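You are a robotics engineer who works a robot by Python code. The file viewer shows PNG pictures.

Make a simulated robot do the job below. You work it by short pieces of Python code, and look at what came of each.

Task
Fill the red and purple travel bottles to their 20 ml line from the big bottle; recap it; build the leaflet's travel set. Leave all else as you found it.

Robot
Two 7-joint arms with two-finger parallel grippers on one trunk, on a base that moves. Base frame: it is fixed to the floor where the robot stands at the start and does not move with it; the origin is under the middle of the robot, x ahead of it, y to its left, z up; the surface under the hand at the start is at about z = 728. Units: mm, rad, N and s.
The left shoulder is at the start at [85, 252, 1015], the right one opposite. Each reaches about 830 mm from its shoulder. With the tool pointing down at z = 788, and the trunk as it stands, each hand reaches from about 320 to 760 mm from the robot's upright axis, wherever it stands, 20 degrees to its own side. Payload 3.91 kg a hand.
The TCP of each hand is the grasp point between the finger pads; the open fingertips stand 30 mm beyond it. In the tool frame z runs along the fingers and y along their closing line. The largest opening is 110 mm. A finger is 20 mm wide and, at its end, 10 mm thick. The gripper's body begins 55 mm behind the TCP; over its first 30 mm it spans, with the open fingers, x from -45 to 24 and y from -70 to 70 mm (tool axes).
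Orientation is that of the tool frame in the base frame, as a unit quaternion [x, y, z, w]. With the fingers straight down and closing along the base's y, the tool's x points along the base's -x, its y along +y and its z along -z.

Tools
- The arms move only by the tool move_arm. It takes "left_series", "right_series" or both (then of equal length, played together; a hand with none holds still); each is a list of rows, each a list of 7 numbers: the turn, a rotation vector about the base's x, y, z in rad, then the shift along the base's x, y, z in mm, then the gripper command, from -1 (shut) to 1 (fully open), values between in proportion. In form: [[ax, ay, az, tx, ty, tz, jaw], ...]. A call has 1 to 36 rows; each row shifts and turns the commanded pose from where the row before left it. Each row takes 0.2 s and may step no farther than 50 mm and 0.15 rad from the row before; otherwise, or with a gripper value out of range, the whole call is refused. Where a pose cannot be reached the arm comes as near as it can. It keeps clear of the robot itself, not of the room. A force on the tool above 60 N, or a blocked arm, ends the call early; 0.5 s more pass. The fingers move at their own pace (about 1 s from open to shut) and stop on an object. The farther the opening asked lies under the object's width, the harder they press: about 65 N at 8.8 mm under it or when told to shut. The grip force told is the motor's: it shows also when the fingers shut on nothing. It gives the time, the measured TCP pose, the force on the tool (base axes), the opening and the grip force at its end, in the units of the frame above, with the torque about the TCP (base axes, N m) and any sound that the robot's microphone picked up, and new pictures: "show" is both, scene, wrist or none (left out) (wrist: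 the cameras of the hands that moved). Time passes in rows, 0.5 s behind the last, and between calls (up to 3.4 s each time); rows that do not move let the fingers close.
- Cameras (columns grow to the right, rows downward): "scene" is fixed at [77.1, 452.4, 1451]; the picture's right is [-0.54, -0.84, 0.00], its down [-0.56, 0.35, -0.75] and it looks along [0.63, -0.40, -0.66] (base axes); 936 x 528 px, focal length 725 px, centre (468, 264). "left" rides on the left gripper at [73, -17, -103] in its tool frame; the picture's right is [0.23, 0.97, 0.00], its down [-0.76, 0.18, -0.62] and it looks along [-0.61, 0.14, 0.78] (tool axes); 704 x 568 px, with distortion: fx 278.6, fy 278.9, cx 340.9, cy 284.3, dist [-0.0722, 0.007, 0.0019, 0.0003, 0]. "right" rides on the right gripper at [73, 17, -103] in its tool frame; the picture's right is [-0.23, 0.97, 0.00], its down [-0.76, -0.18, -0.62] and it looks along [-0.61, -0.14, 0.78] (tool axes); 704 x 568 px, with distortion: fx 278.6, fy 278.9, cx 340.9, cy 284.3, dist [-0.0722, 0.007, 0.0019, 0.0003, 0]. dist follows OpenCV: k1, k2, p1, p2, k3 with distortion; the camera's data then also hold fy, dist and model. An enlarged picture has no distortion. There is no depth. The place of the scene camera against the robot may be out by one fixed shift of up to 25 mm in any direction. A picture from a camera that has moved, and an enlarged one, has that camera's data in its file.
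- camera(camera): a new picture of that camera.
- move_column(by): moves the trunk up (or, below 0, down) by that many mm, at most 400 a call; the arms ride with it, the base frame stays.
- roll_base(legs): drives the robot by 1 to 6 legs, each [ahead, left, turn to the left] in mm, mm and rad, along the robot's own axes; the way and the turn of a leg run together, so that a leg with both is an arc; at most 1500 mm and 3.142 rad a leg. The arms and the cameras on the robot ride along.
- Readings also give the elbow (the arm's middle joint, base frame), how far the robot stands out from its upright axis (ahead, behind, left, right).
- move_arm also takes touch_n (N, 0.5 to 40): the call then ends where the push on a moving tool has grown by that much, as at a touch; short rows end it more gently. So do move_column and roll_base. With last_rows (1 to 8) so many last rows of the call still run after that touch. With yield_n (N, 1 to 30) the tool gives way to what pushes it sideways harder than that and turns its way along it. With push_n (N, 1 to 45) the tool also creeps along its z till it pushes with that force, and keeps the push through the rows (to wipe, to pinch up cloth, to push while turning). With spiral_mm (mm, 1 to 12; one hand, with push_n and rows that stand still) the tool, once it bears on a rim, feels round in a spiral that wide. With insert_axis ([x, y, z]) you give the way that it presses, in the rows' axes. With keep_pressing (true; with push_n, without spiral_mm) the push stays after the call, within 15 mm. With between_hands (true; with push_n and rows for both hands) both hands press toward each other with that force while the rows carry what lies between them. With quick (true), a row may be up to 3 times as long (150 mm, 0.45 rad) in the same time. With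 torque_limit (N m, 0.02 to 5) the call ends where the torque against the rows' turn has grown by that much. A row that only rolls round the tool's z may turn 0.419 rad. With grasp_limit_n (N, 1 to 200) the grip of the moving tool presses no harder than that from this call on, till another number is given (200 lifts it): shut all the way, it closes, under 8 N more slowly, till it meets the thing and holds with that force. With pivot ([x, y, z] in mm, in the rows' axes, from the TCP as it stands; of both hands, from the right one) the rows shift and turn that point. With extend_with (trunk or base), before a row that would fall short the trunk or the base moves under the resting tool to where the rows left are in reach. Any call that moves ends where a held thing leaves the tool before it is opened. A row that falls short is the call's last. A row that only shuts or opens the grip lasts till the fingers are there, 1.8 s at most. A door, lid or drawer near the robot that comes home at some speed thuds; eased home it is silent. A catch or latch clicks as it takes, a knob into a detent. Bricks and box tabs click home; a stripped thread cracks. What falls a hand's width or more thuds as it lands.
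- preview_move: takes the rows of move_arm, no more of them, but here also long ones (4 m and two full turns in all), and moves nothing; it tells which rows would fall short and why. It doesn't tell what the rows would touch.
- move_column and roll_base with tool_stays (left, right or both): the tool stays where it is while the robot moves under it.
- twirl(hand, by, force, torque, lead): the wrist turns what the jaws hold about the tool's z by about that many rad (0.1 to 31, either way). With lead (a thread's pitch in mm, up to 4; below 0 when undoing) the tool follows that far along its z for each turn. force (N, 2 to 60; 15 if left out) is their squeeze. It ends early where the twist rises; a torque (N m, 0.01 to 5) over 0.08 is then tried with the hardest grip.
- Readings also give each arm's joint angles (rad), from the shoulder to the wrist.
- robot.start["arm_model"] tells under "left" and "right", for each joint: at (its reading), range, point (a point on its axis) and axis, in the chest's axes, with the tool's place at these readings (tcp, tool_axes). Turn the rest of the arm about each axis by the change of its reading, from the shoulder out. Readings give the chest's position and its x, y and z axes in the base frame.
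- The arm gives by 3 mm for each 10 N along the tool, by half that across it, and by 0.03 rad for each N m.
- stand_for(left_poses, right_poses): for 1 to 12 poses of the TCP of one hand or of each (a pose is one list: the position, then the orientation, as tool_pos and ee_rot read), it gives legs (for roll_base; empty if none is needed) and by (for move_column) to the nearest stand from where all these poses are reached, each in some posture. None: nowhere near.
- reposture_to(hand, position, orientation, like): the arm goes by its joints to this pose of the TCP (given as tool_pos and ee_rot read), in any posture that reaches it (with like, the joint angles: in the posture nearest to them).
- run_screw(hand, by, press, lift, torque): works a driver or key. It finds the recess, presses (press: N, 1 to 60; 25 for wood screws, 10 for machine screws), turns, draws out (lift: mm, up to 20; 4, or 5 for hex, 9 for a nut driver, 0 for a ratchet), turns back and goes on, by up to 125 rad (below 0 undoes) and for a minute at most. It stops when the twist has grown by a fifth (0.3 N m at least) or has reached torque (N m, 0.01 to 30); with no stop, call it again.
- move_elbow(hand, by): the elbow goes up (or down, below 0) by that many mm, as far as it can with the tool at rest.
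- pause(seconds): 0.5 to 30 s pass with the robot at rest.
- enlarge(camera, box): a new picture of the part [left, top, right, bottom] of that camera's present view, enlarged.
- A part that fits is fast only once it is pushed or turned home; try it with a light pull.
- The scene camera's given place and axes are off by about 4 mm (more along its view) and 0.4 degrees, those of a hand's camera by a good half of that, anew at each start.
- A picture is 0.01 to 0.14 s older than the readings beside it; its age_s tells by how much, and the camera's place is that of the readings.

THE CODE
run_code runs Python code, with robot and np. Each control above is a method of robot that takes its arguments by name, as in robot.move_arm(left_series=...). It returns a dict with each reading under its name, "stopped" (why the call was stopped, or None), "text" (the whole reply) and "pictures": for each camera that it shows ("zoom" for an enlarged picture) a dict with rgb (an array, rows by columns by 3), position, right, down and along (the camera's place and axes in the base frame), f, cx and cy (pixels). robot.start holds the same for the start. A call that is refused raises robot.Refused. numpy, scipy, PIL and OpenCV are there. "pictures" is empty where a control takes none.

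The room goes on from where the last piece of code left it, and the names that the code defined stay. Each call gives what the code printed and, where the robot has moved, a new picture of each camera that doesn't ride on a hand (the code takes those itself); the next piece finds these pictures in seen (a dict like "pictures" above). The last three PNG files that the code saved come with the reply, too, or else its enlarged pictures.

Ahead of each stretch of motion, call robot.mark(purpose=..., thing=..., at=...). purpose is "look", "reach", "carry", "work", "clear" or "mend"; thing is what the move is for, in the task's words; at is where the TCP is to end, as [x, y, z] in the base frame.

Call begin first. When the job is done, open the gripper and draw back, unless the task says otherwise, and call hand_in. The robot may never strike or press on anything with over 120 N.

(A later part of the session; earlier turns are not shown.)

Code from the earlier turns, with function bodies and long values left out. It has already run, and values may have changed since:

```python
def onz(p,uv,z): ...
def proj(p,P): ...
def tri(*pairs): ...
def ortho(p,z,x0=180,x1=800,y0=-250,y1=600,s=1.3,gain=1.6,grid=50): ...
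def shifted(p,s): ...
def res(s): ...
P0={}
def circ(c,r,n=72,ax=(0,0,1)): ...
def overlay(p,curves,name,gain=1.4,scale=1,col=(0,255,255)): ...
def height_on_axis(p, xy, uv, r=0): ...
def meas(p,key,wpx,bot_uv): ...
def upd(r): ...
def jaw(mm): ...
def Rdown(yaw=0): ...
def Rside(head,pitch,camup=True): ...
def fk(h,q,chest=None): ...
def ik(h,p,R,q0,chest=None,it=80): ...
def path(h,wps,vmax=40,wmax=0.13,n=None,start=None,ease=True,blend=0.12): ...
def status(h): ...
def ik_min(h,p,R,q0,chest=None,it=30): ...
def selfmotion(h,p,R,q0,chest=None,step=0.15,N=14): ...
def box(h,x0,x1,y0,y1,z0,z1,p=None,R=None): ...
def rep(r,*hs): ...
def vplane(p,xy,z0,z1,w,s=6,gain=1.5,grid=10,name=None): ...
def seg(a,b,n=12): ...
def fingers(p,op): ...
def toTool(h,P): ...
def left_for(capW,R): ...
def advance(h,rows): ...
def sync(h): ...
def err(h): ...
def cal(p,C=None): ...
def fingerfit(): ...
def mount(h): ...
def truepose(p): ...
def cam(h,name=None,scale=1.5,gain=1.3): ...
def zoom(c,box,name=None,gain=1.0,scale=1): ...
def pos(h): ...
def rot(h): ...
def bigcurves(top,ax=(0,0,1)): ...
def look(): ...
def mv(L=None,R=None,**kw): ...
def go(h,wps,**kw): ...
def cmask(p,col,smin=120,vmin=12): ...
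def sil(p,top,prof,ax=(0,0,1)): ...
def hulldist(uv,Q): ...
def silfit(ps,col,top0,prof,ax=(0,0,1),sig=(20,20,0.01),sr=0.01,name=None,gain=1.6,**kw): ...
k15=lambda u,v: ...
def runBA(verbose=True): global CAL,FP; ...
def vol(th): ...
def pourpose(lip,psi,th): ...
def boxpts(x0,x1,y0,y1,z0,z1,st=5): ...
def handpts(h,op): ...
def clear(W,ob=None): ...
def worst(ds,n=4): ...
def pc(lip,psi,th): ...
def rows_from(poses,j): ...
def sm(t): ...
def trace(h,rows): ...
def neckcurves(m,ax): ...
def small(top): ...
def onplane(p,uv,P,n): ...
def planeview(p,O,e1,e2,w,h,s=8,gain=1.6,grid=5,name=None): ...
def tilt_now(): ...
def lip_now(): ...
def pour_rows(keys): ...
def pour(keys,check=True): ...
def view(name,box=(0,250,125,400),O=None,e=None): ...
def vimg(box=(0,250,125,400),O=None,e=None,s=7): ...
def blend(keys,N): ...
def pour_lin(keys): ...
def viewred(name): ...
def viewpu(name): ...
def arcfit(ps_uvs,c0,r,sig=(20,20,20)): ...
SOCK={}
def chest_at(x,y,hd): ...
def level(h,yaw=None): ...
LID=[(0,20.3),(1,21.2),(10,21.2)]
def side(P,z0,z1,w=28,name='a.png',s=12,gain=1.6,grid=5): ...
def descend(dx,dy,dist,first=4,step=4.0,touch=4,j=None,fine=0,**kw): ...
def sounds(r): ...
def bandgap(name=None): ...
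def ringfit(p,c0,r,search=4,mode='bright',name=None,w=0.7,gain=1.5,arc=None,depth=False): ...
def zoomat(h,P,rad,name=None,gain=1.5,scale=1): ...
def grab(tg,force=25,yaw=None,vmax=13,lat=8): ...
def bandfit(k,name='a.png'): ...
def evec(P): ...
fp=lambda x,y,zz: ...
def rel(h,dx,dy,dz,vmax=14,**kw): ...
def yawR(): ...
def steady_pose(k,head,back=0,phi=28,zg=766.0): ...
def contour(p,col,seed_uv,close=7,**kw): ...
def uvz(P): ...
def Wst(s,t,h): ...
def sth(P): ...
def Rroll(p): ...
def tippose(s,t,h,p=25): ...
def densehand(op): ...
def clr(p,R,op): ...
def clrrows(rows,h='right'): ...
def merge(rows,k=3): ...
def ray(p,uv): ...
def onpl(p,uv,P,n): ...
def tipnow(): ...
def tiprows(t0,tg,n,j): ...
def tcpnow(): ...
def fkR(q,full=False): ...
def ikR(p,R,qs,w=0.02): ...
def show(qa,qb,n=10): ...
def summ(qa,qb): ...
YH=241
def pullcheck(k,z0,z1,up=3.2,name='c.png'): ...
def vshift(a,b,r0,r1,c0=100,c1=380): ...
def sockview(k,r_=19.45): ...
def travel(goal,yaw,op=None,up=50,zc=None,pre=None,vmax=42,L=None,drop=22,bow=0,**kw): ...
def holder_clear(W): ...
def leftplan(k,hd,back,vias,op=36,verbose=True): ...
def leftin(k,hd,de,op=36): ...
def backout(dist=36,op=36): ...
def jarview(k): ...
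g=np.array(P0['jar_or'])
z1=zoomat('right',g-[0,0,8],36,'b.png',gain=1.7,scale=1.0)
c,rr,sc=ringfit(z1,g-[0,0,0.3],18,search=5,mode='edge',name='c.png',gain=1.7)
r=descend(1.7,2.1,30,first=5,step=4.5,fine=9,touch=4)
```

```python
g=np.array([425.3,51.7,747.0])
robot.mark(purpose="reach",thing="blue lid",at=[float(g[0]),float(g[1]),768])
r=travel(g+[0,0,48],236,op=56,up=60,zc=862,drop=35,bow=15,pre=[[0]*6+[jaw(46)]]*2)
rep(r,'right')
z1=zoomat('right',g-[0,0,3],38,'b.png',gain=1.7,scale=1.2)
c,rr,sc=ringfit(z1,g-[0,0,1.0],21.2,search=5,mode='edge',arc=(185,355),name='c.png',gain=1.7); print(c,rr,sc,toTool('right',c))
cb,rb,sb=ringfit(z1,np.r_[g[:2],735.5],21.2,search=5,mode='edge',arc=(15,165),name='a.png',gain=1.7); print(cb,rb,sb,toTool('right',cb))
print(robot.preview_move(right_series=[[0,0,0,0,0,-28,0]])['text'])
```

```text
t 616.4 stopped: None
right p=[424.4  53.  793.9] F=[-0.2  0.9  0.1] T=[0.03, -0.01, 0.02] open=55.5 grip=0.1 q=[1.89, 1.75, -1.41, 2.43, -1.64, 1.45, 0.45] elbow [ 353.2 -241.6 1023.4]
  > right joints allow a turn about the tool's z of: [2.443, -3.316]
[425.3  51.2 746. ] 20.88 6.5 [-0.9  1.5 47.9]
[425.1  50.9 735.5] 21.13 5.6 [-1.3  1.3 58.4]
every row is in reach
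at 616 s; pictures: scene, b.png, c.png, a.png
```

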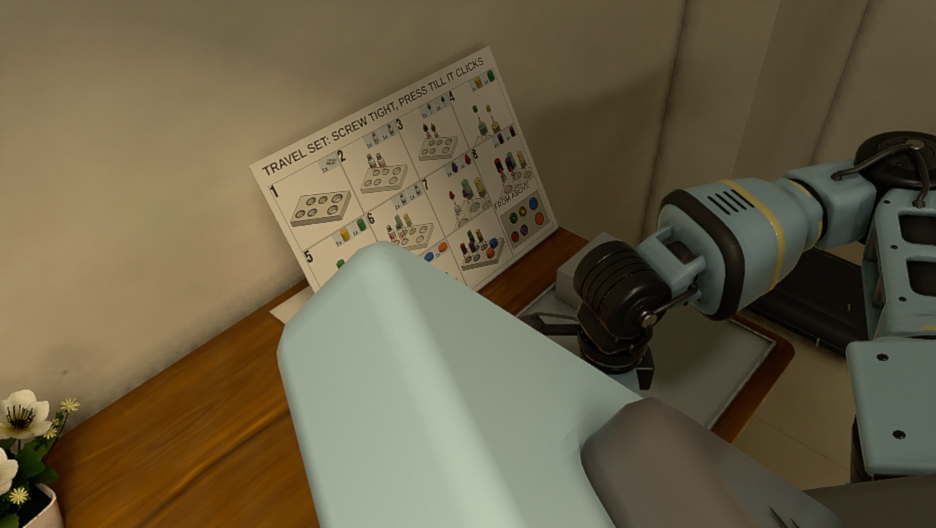

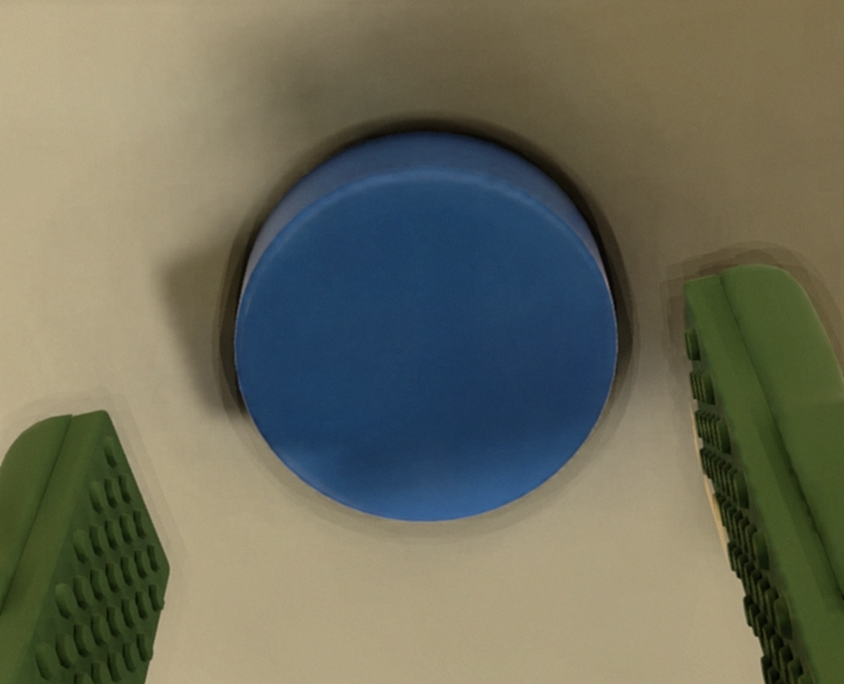

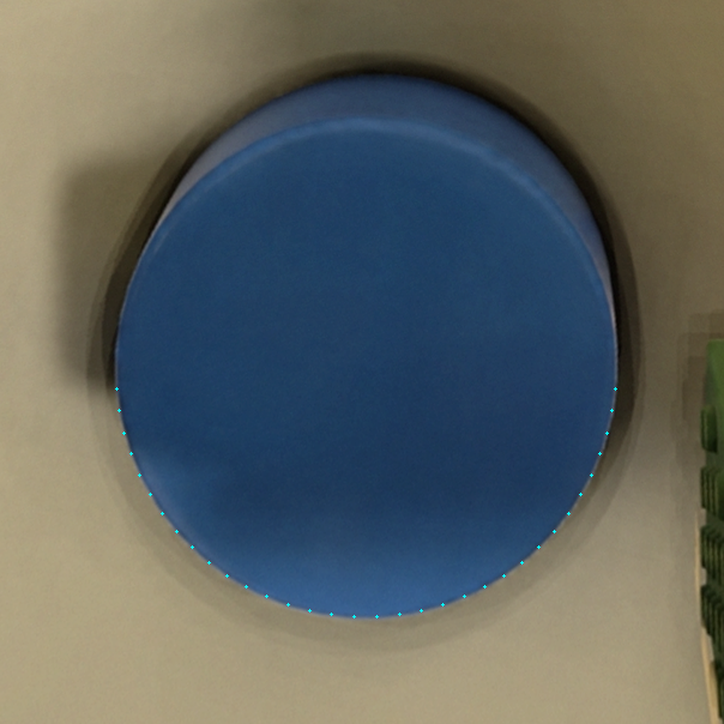

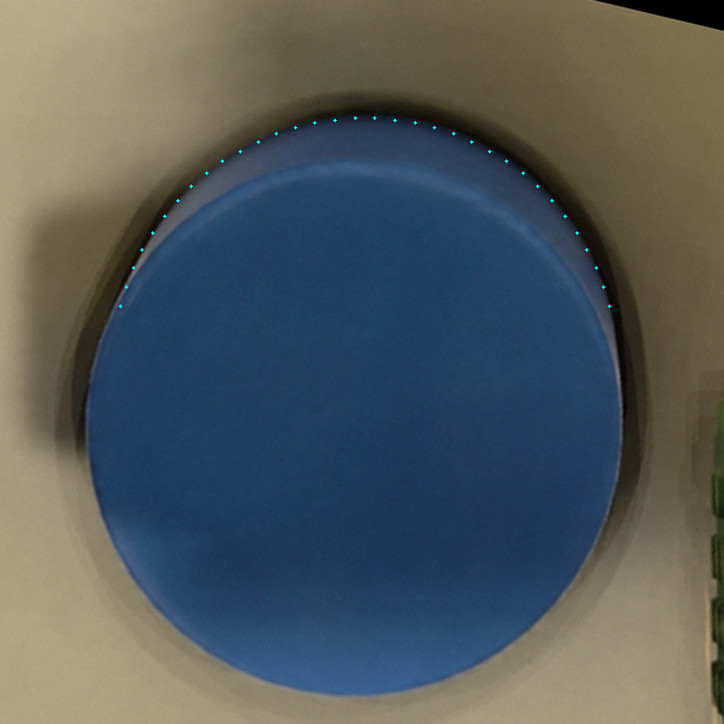

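```python
r=grab(np.r_[(c[:2]+cb[:2])/2,768.2],40)
robot.mark(purpose="carry",thing="blue lid",at=[346.5,426.5,793])
r=travel([346.4,426.6,809],YH,up=55,zc=868,drop=45,bow=0)
rep(r,'right')
def lidview(k):
    z=zoomat('right',SOCK[k]+[0,0,18],40,'b.png',gain=1.6,scale=1.2)
    c,rr,sc=ringfit(z,SOCK[k]-[0,0,2.5],23,search=6,mode='edge',arc=(10,170),name='c.png',gain=1.2); print('socket',c,rr,sc,'tool',z['tR'].inv().apply(c-z['tp']))
    cj,rj,sj=ringfit(z,z['tp']+z['tR'].apply([0,0,22]),21,search=3,mode='edge',arc=(215,325)); print('lid top',z['tR'].inv().apply(cj-z['tp']),rj,sj)
    zl,e,im=side(SOCK[k]+[0,2,0],745,800,w=30,name='a.png',s=14,gain=1.6); print(rot('right').inv().apply(e).round(2).tolist())
    return z
z=lidview('blue')
```

```text
grab right p=[425.6  50.3 769.7] F=[0.7 1.  0. ] T=[0.04, -0.04, -0.01] open=40.6 grip=37.8 q=[1.84, 1.75, -1.47, 2.41, -1.7, 1.36, 0.44] None
t 621.8 stopped: None
right p=[346.  425.8 806.9] F=[-0.4  0.3 -0.3] T=[0.04, 0.01, -0.01] open=40.6 grip=37.7 q=[2.04, 0.47, -1.44, 1.76, -1.68, 1.66, 0.97] elbow [458.  140.3 971.9]
  > right joints allow a turn about the tool's z of: [2.094, -3.84]
socket [345.8 426.7 747.9] 23.11 8.8 tool [ 0.6 -0.6 59. ]
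lid top [-0.2 -0.2 22. ] 20.83 8.8
[-1.0, 0.05, -0.0]
at 622 s; pictures: scene, b.png, c.png, a.png
```

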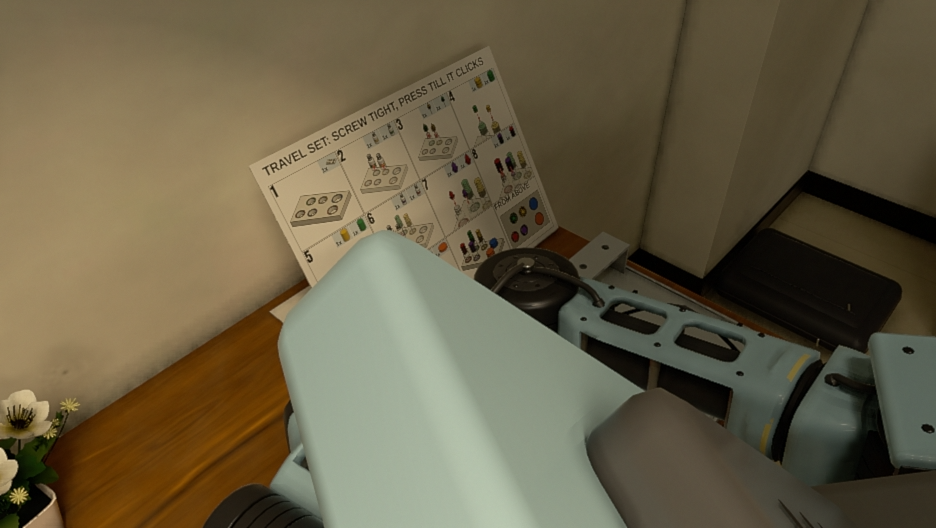

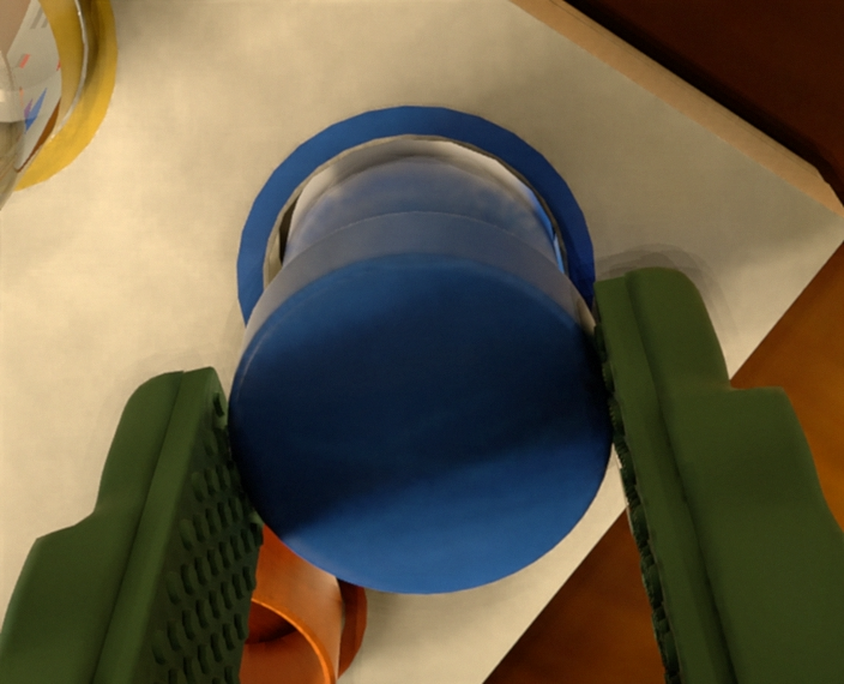

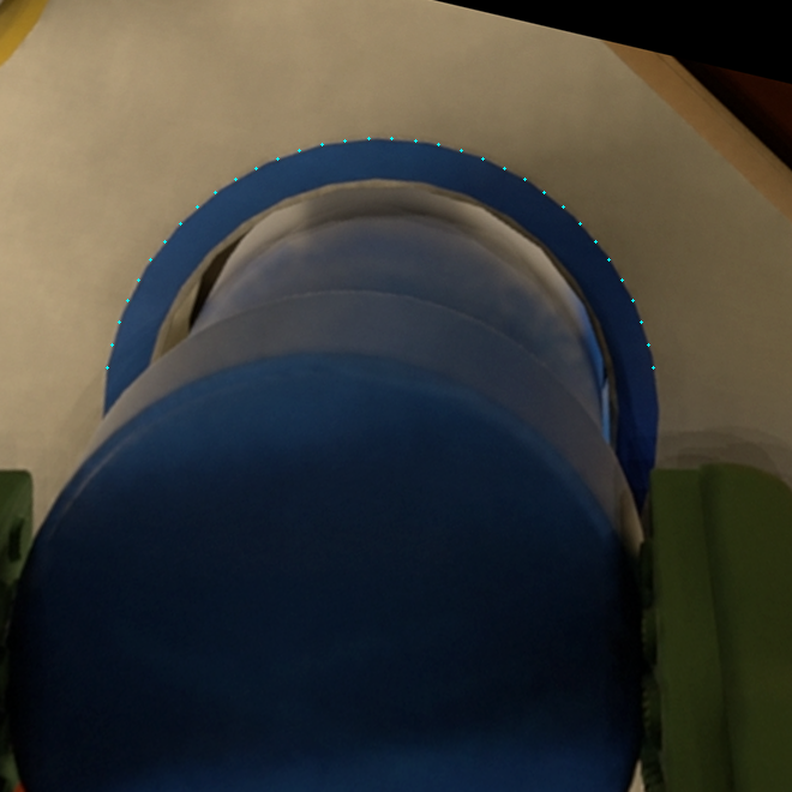

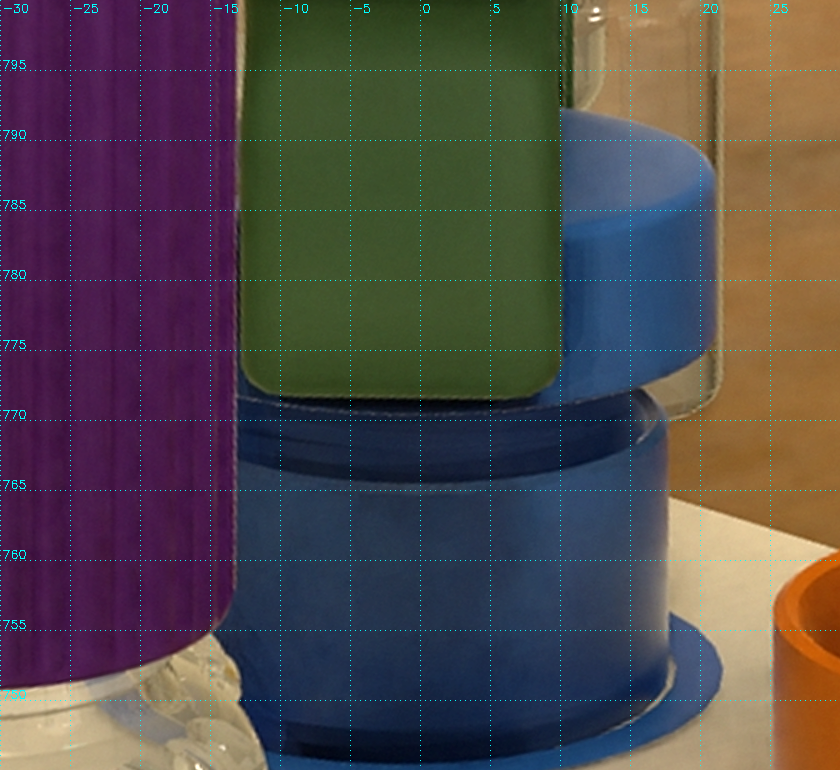

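```python
robot.mark(purpose="work",thing="blue lid",at=[346,426,792])
r=descend(0.35,0,27,first=3,step=2.5,touch=18,fine=16.5)
rep(r,'right')
zl,e,im=side(SOCK['blue']+[0,2,0],745,800,w=30,name='a.png',s=14,gain=1.6)
```

```text
went down 13.7 | F [1.1 0.9 3.6] | stopped in row 16 (right hand): the forc | ['heard: snap']
t 625.6 stopped: stopped in row 16 (right hand): the force on the tool changed by as much as was asked; the commanded pose now lies on the row's line, as far along as the tool got
right p=[346.7 427.6 793.2] F=[1.1 0.9 3.6] T=[0.0, -0.04, 0.01] open=40.6 grip=37.0 q=[2.01, 0.47, -1.45, 1.76, -1.72, 1.64, 0.97] elbow [455.5 139.7 966.1]
  > right joints allow a turn about the tool's z of: [2.094, -3.84]
  > heard: snap
  > stopped in row 16 (right hand): the force on the tool changed by as much as was asked; the commanded pose now lies on the row's line, as far along as the tool got
at 626 s; pictures: scene, a.png
```

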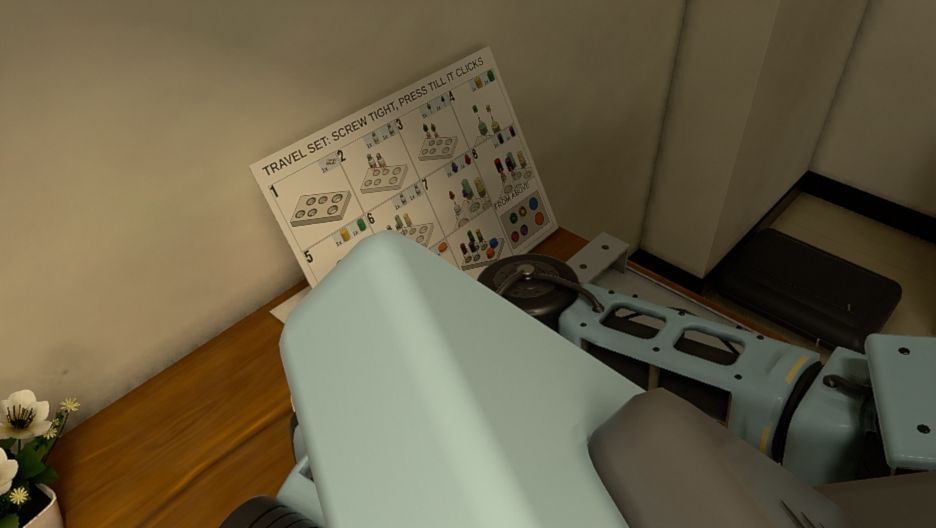

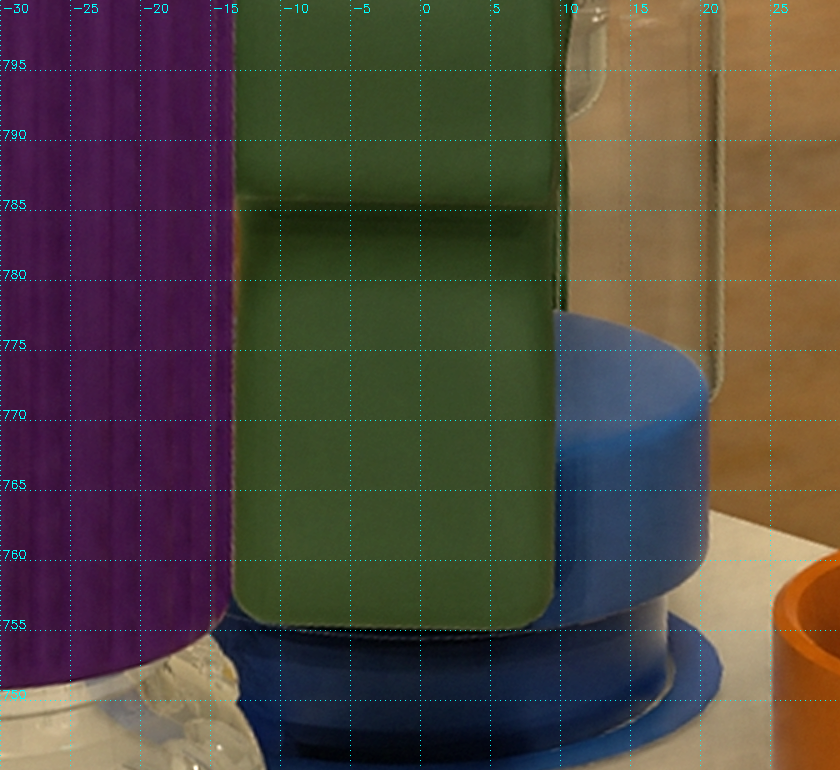

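```python
r=mv(R=[[0,0,0,0,0,dz,-1.] for dz in (2.5,5,4)]); rep(r,'right')
zl,e,im=side(SOCK['blue']+[0,2,0],745,800,w=30,name='a.png',s=14,gain=1.9)
```

```text
t 626.4 stopped: None
right p=[346.9 427.4 803.3] F=[-0.9  1.   0.8] T=[0.03, -0.01, 0.0] open=40.6 grip=36.9 q=[2.02, 0.47, -1.44, 1.76, -1.7, 1.66, 0.97] elbow [458.5 140.1 968.8]
  > right joints allow a turn about the tool's z of: [2.094, -3.84]
at 626 s; pictures: scene, a.png
```

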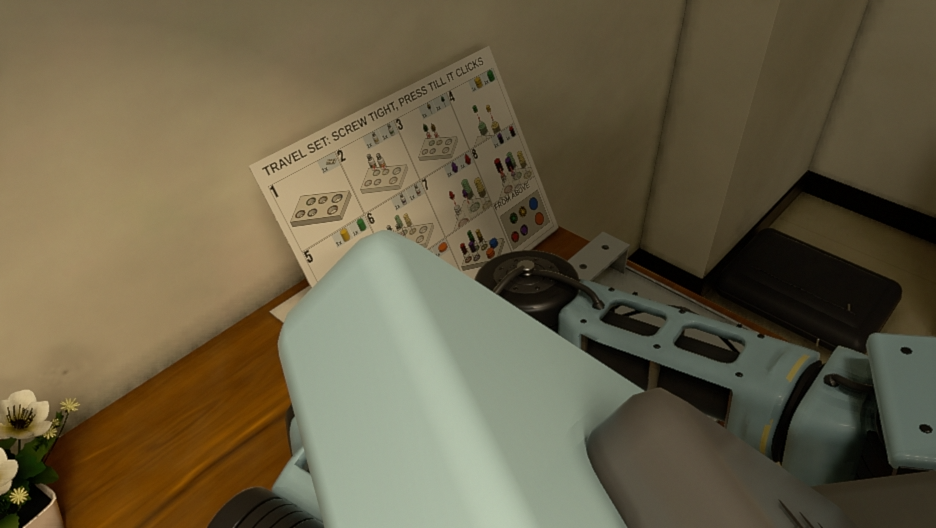

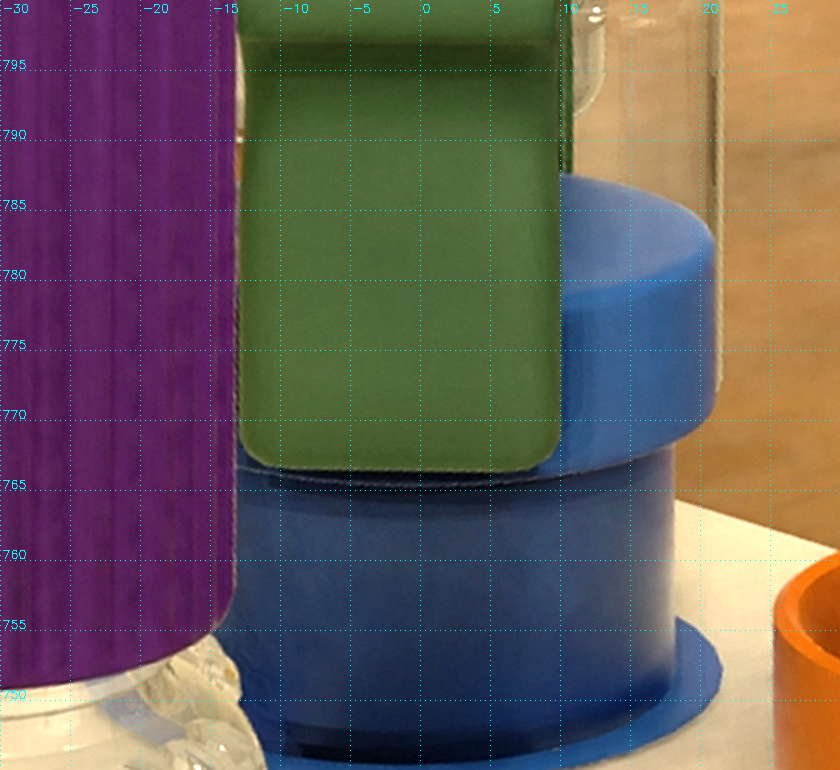

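```python
robot.mark(purpose="clear",thing="blue lid",at=[346.5,427,793])
r=descend(0.2,0,13.5,first=4,step=4,touch=3,fine=6)
g=np.array([526.8,33,747.0])
robot.mark(purpose="reach",thing="orange lid",at=[float(g[0]),float(g[1]),768])
r=travel(g+[0,0,48],236,op=56,up=60,zc=872,drop=35,bow=0,pre=[[0]*6+[jaw(51)]]*2)
rep(r,'right')
z1=zoomat('right',g-[0,0,3],38,'b.png',gain=1.7,scale=1.0)
c,rr,sc=ringfit(z1,g-[0,0,1.0],21.0,search=5,mode='edge',arc=(185,355),name='c.png',gain=1.7); print(c,rr,sc,toTool('right',c))
cb,rb,sb=ringfit(z1,np.r_[g[:2],735.5],21.2,search=5,mode='edge',arc=(15,165)); print(cb,rb,sb,toTool('right',cb))
zl,e,im=side(SOCK['blue']+[0,2,0],745,800,w=30,name='a.png',s=14,gain=1.9)
```

```text
went down 10.1 | F [0.2 0.  0.8] | stopped in row 7 (right hand): the force | []
t 632.7 stopped: None
right p=[528.6  33.8 792.9] F=[-1.3 -0.9  0.4] T=[0.02, 0.0, -0.01] open=55.5 grip=0.1 q=[1.82, 1.68, -1.32, 2.06, -1.6, 1.45, 0.14] elbow [ 369.7 -228.3 1021.3]
  > right joints allow a turn about the tool's z of: [2.793, -3.142]
[527.6  32.5 746. ] 20.9 6.3 [-1.6 -0.5 46.9]
[527.6  32.6 735.5] 20.94 5.9 [-1.5 -0.6 57.4]
at 633 s; pictures: scene, b.png, c.png, a.png
```

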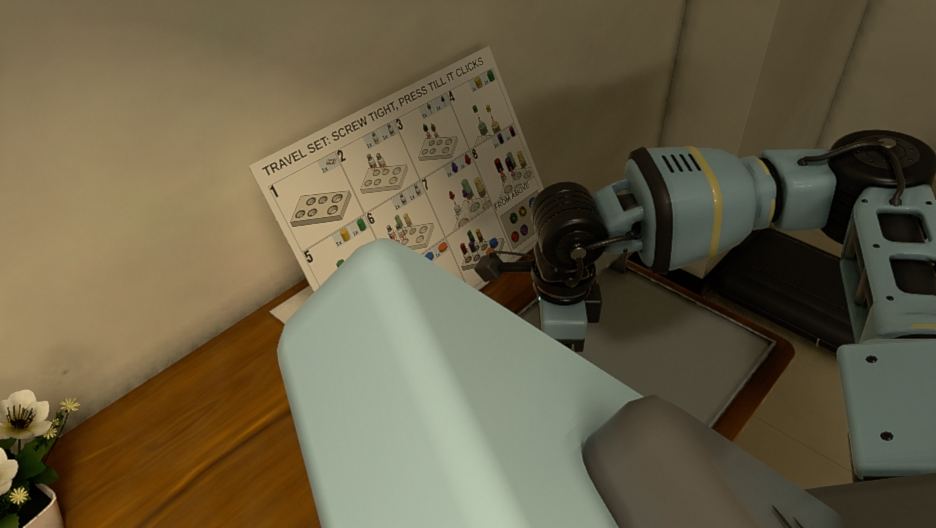

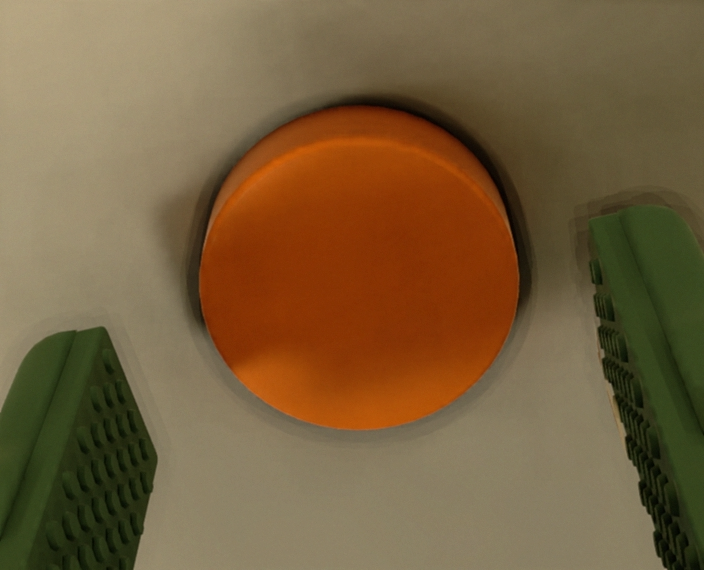

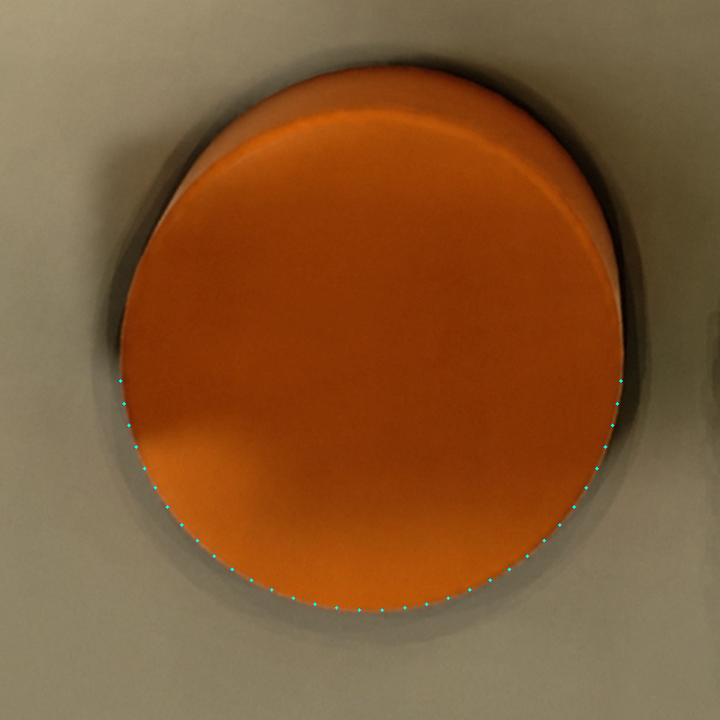

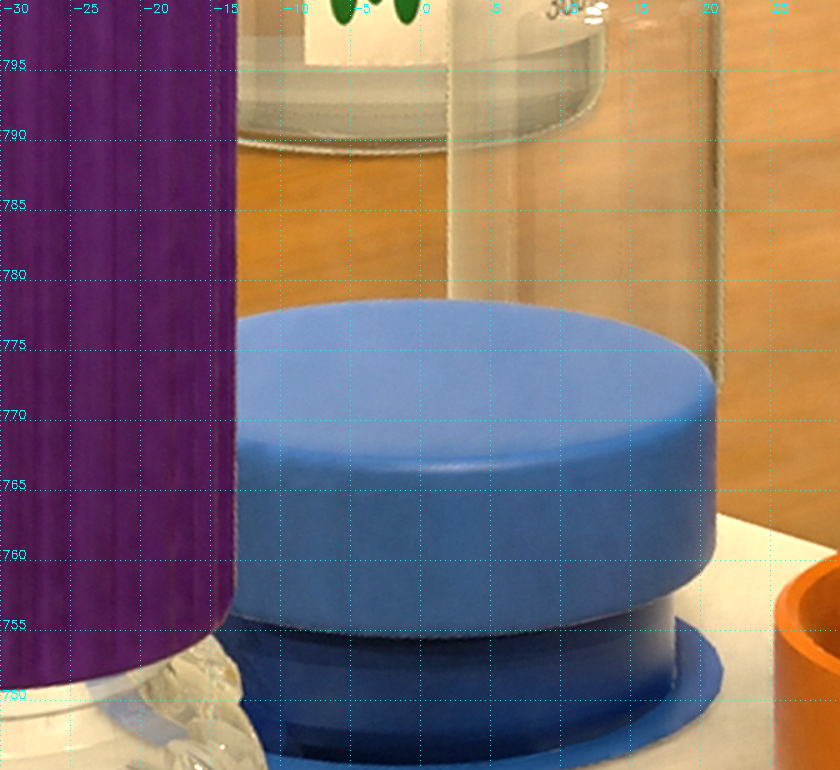

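```python
r=grab(np.r_[(c[:2]+cb[:2])/2,767.4],40)
robot.mark(purpose="carry",thing="orange lid",at=[290,410.5,793])
r=travel([290.0,410.7,810],YH,up=62,zc=872,drop=40,bow=0)
rep(r,'right')
z=lidview('orange')
```

```text
grab right p=[526.8  32.2 768.6] F=[ 0.   0.2 -0.9] T=[0.01, -0.01, 0.01] open=40.7 grip=36.9 q=[1.77, 1.67, -1.36, 2.05, -1.62, 1.38, 0.14] None
t 638.5 stopped: None
right p=[289.  410.4 809.2] F=[ 0.4 -0.3 -0.3] T=[-0.03, 0.02, 0.03] open=40.7 grip=36.8 q=[2.02, 0.43, -1.44, 1.92, -1.68, 1.68, 1.16] elbow [450.7 151.8 970.8]
  > right joints allow a turn about the tool's z of: [1.92, -4.014]
socket [289.5 409.9 747.9] 23.11 7.3 tool [-0.4  0.7 61.3]
lid top [-0.3 -0.3 22. ] 20.92 8.1
[-0.99, -0.1, -0.0]
at 638 s; pictures: scene, b.png, c.png, a.png
```

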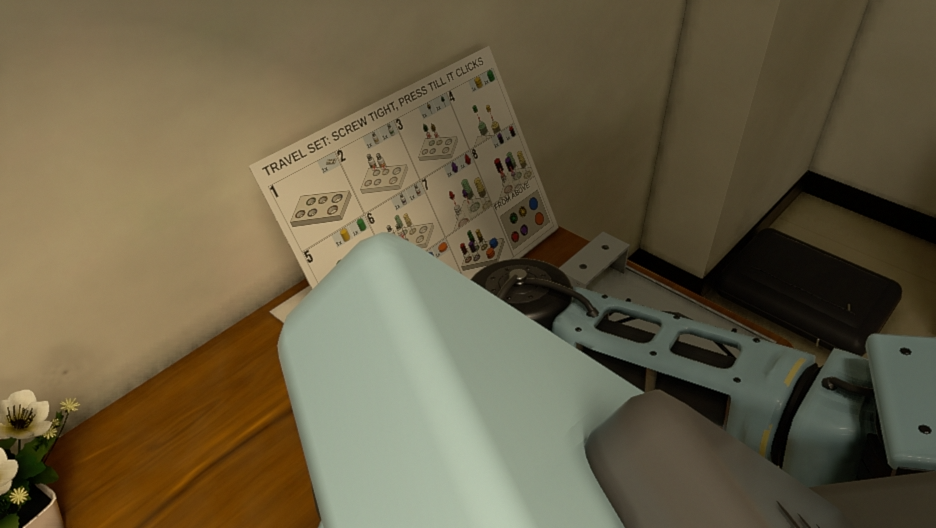

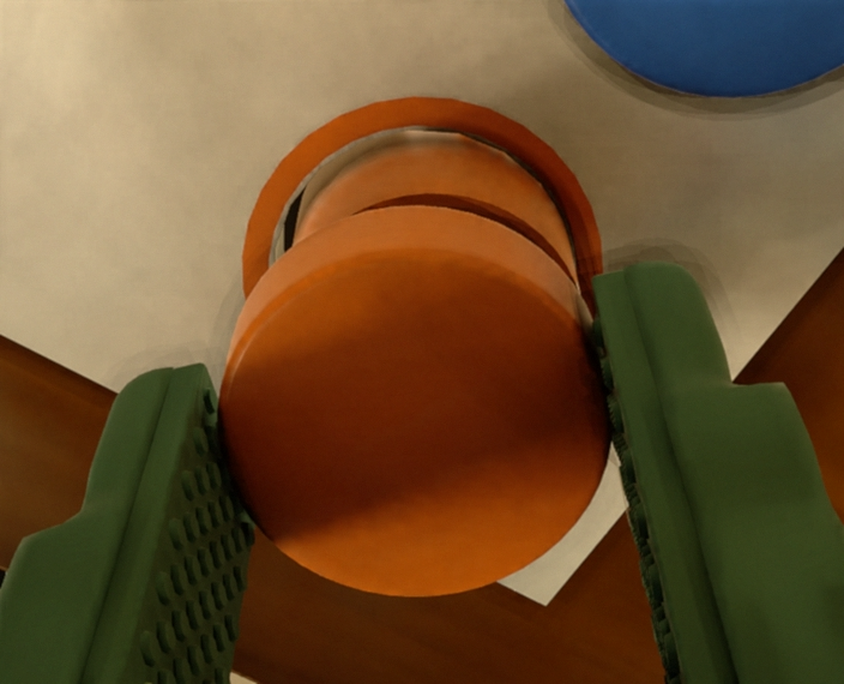

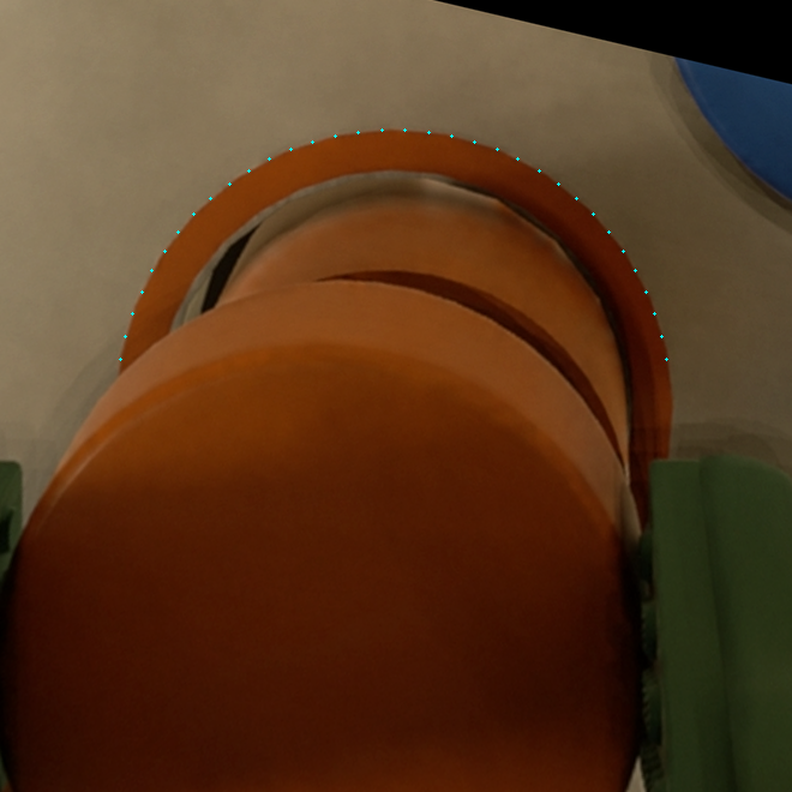

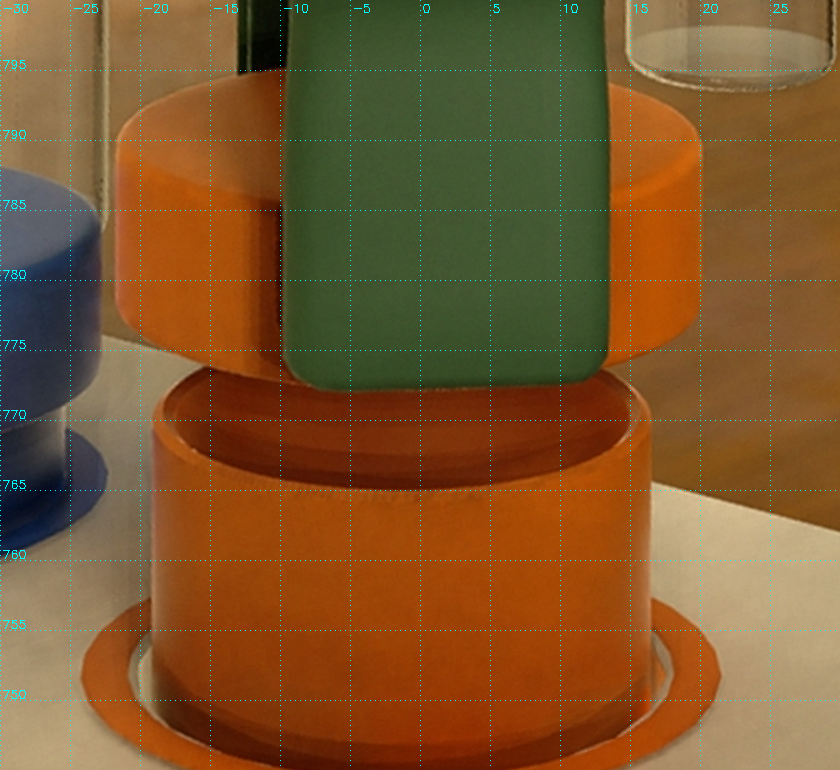

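```python
robot.mark(purpose="work",thing="orange lid",at=[290.5,409.5,793])
r=descend(0.3,1.8,29,first=4.5,step=2.5,touch=18,fine=16.5)
rep(r,'right')
zl,e,im=side(SOCK['orange']+[0,2,0],742,800,w=30,name='a.png',s=14,gain=1.6)
```

```text
went down 17.3 | F [0.4 0.6 3. ] | stopped in row 17 (right hand): the forc | ['heard: snap']
t 642.3 stopped: stopped in row 17 (right hand): the force on the tool changed by as much as was asked; the commanded pose now lies on the row's line, as far along as the tool got
right p=[291.5 412.2 791.9] F=[0.4 0.6 3. ] T=[0.09, -0.05, -0.03] open=40.7 grip=36.4 q=[1.99, 0.44, -1.45, 1.92, -1.72, 1.66, 1.14] elbow [452.4 145.4 956.4]
  > right joints allow a turn about the tool's z of: [1.92, -4.014]
  > heard: snap
  > stopped in row 17 (right hand): the force on the tool changed by as much as was asked; the commanded pose now lies on the row's line, as far along as the tool got
at 642 s; pictures: scene, a.png
```

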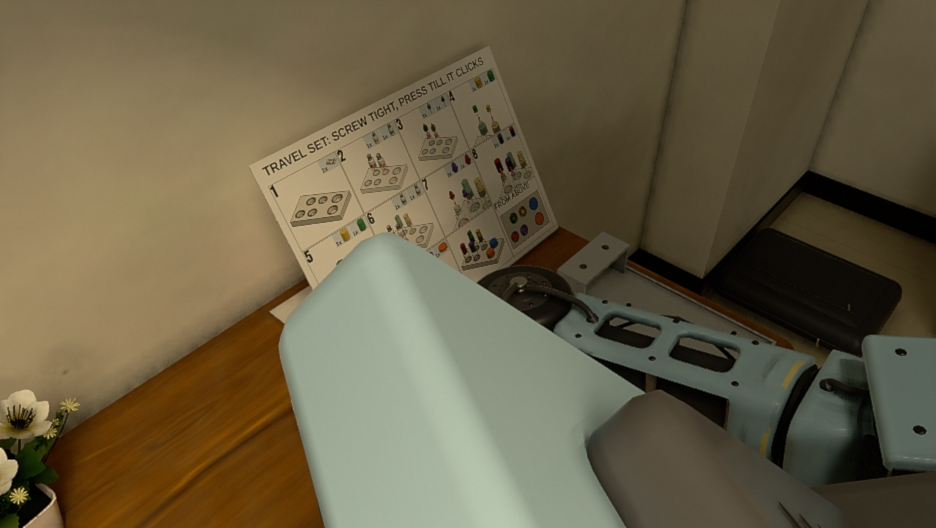

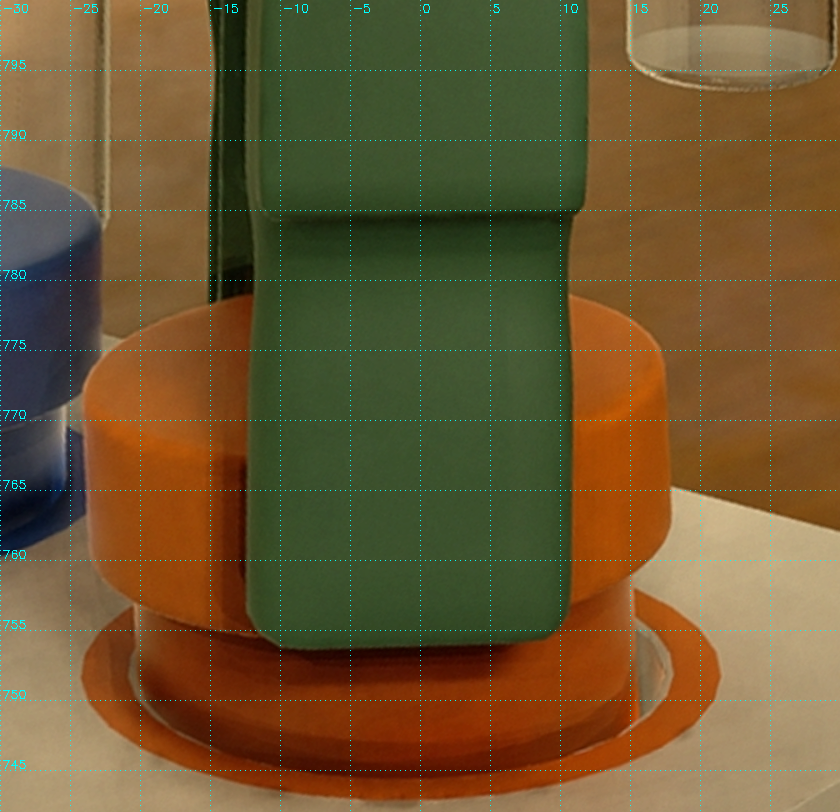

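```python
d=rot('right').apply([-1.2,0,0])
r=mv(R=[[0,0,0,float(d[0]*f),float(d[1]*f),dz,-1.] for dz,f in ((2.5,0.5),(5,0.5),(4.5,0))]); rep(r,'right')
zl,e,im=side(SOCK['orange']+[0,2,0],742,800,w=30,name='a.png',s=14,gain=1.6)
```

```text
t 643.4 stopped: None
right p=[291.6 410.2 803.2] F=[-0.6  1.   0.2] T=[0.03, 0.01, -0.01] open=40.7 grip=36.6 q=[2.01, 0.44, -1.44, 1.92, -1.7, 1.68, 1.15] elbow [454.6 148.3 966.7]
  > right joints allow a turn about the tool's z of: [1.92, -4.014]
at 643 s; pictures: scene, a.png
```

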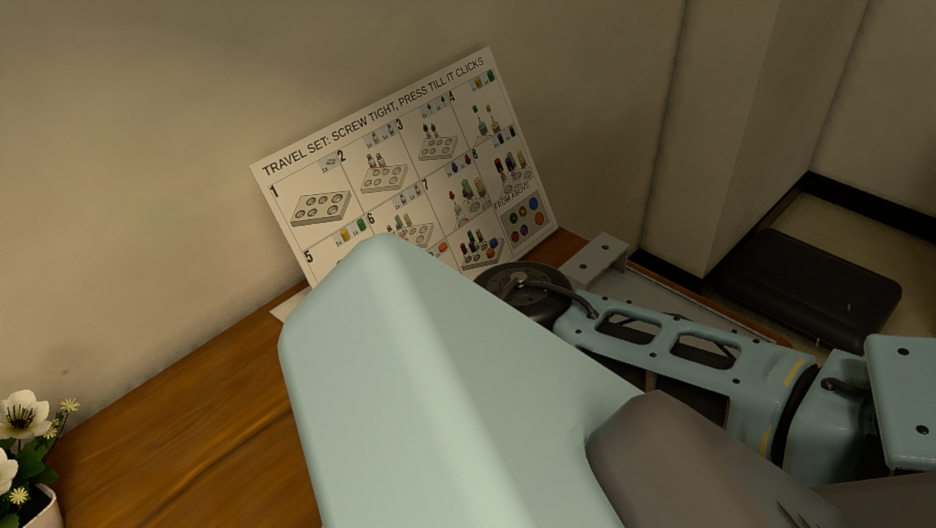

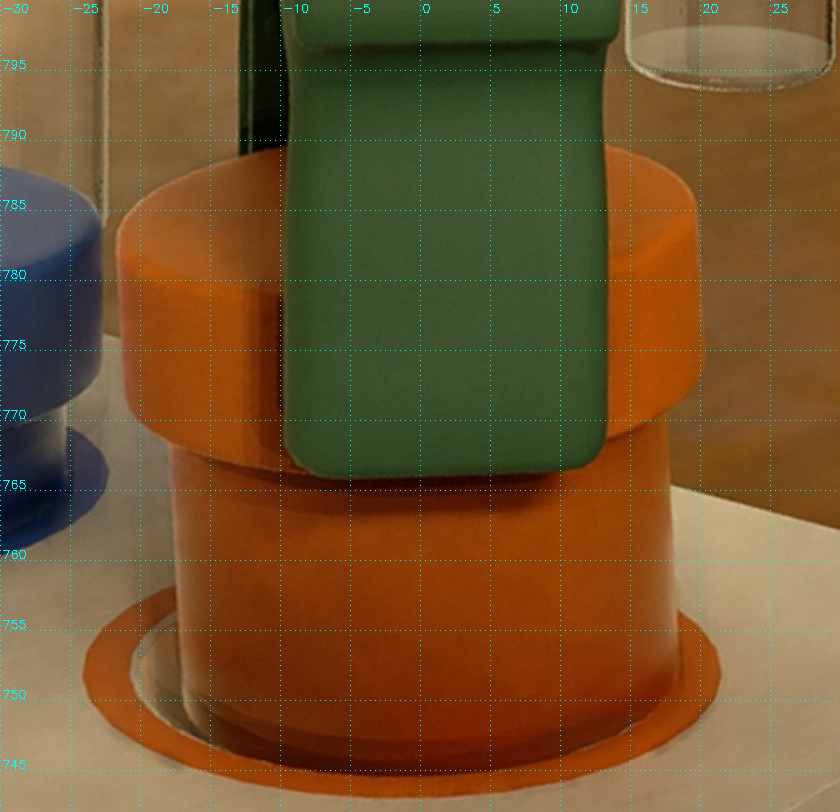

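```python
robot.mark(purpose="clear",thing="orange lid",at=[291.5,411,792])
r=descend(1.2,0,14.5,first=3,step=4,touch=3,fine=6)
zl,e,im=side(SOCK['orange']+[0,2,0],742,800,w=30,name='a.png',s=14,gain=1.6)
```

```text
went down 2.7 | F [-0.5  0.8 -0.4] | stopped in row 4 (right hand): the force | []
at 645 s; pictures: scene, a.png
```

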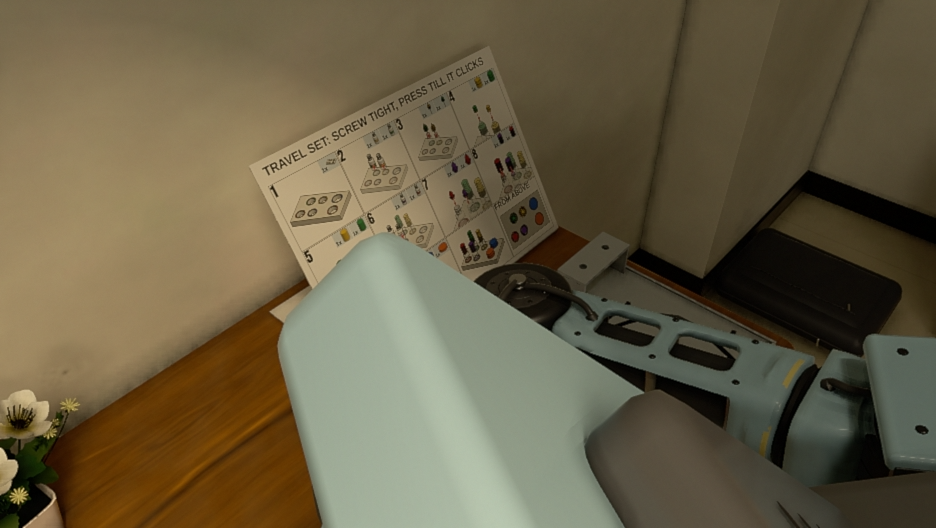

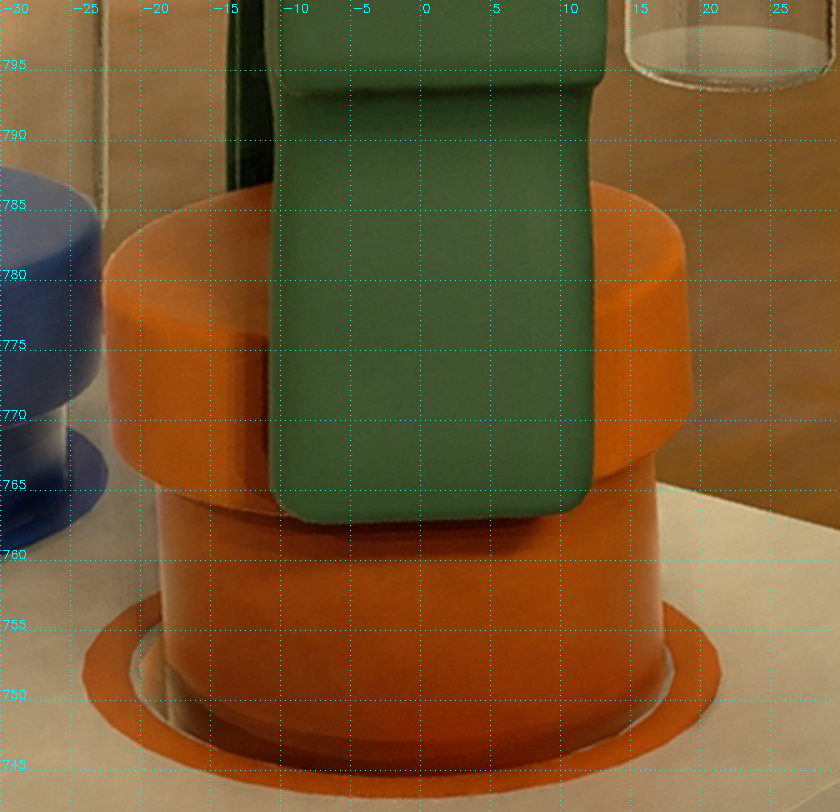

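```python
z=zoomat('right',SOCK['orange']+[0,0,14],36,'b.png',gain=1.8,scale=1.4)
c,rr,sc=ringfit(z,SOCK['orange']-[0,0,2.5],23,search=6,mode='edge',arc=(10,170),name='c.png',gain=1.5); print('socket',c,rr,sc,'tool',z['tR'].inv().apply(c-z['tp']))
cj,rj,sj=ringfit(z,z['tp']+z['tR'].apply([0,0,22]),21,search=3,mode='edge',arc=(215,325)); print('lid top',z['tR'].inv().apply(cj-z['tp']),rj,sj)
print(rot('right').apply([0,0,1]).round(4).tolist())
```

```text
socket [290.  410.8 747.9] 23.15 7.5 tool [-1.3 -0.6 52.6]
lid top [-1.4 -0.4 22. ] 20.59 8.3
[0.002, -0.002, -1.0]
at 645 s; pictures: b.png, c.png
```

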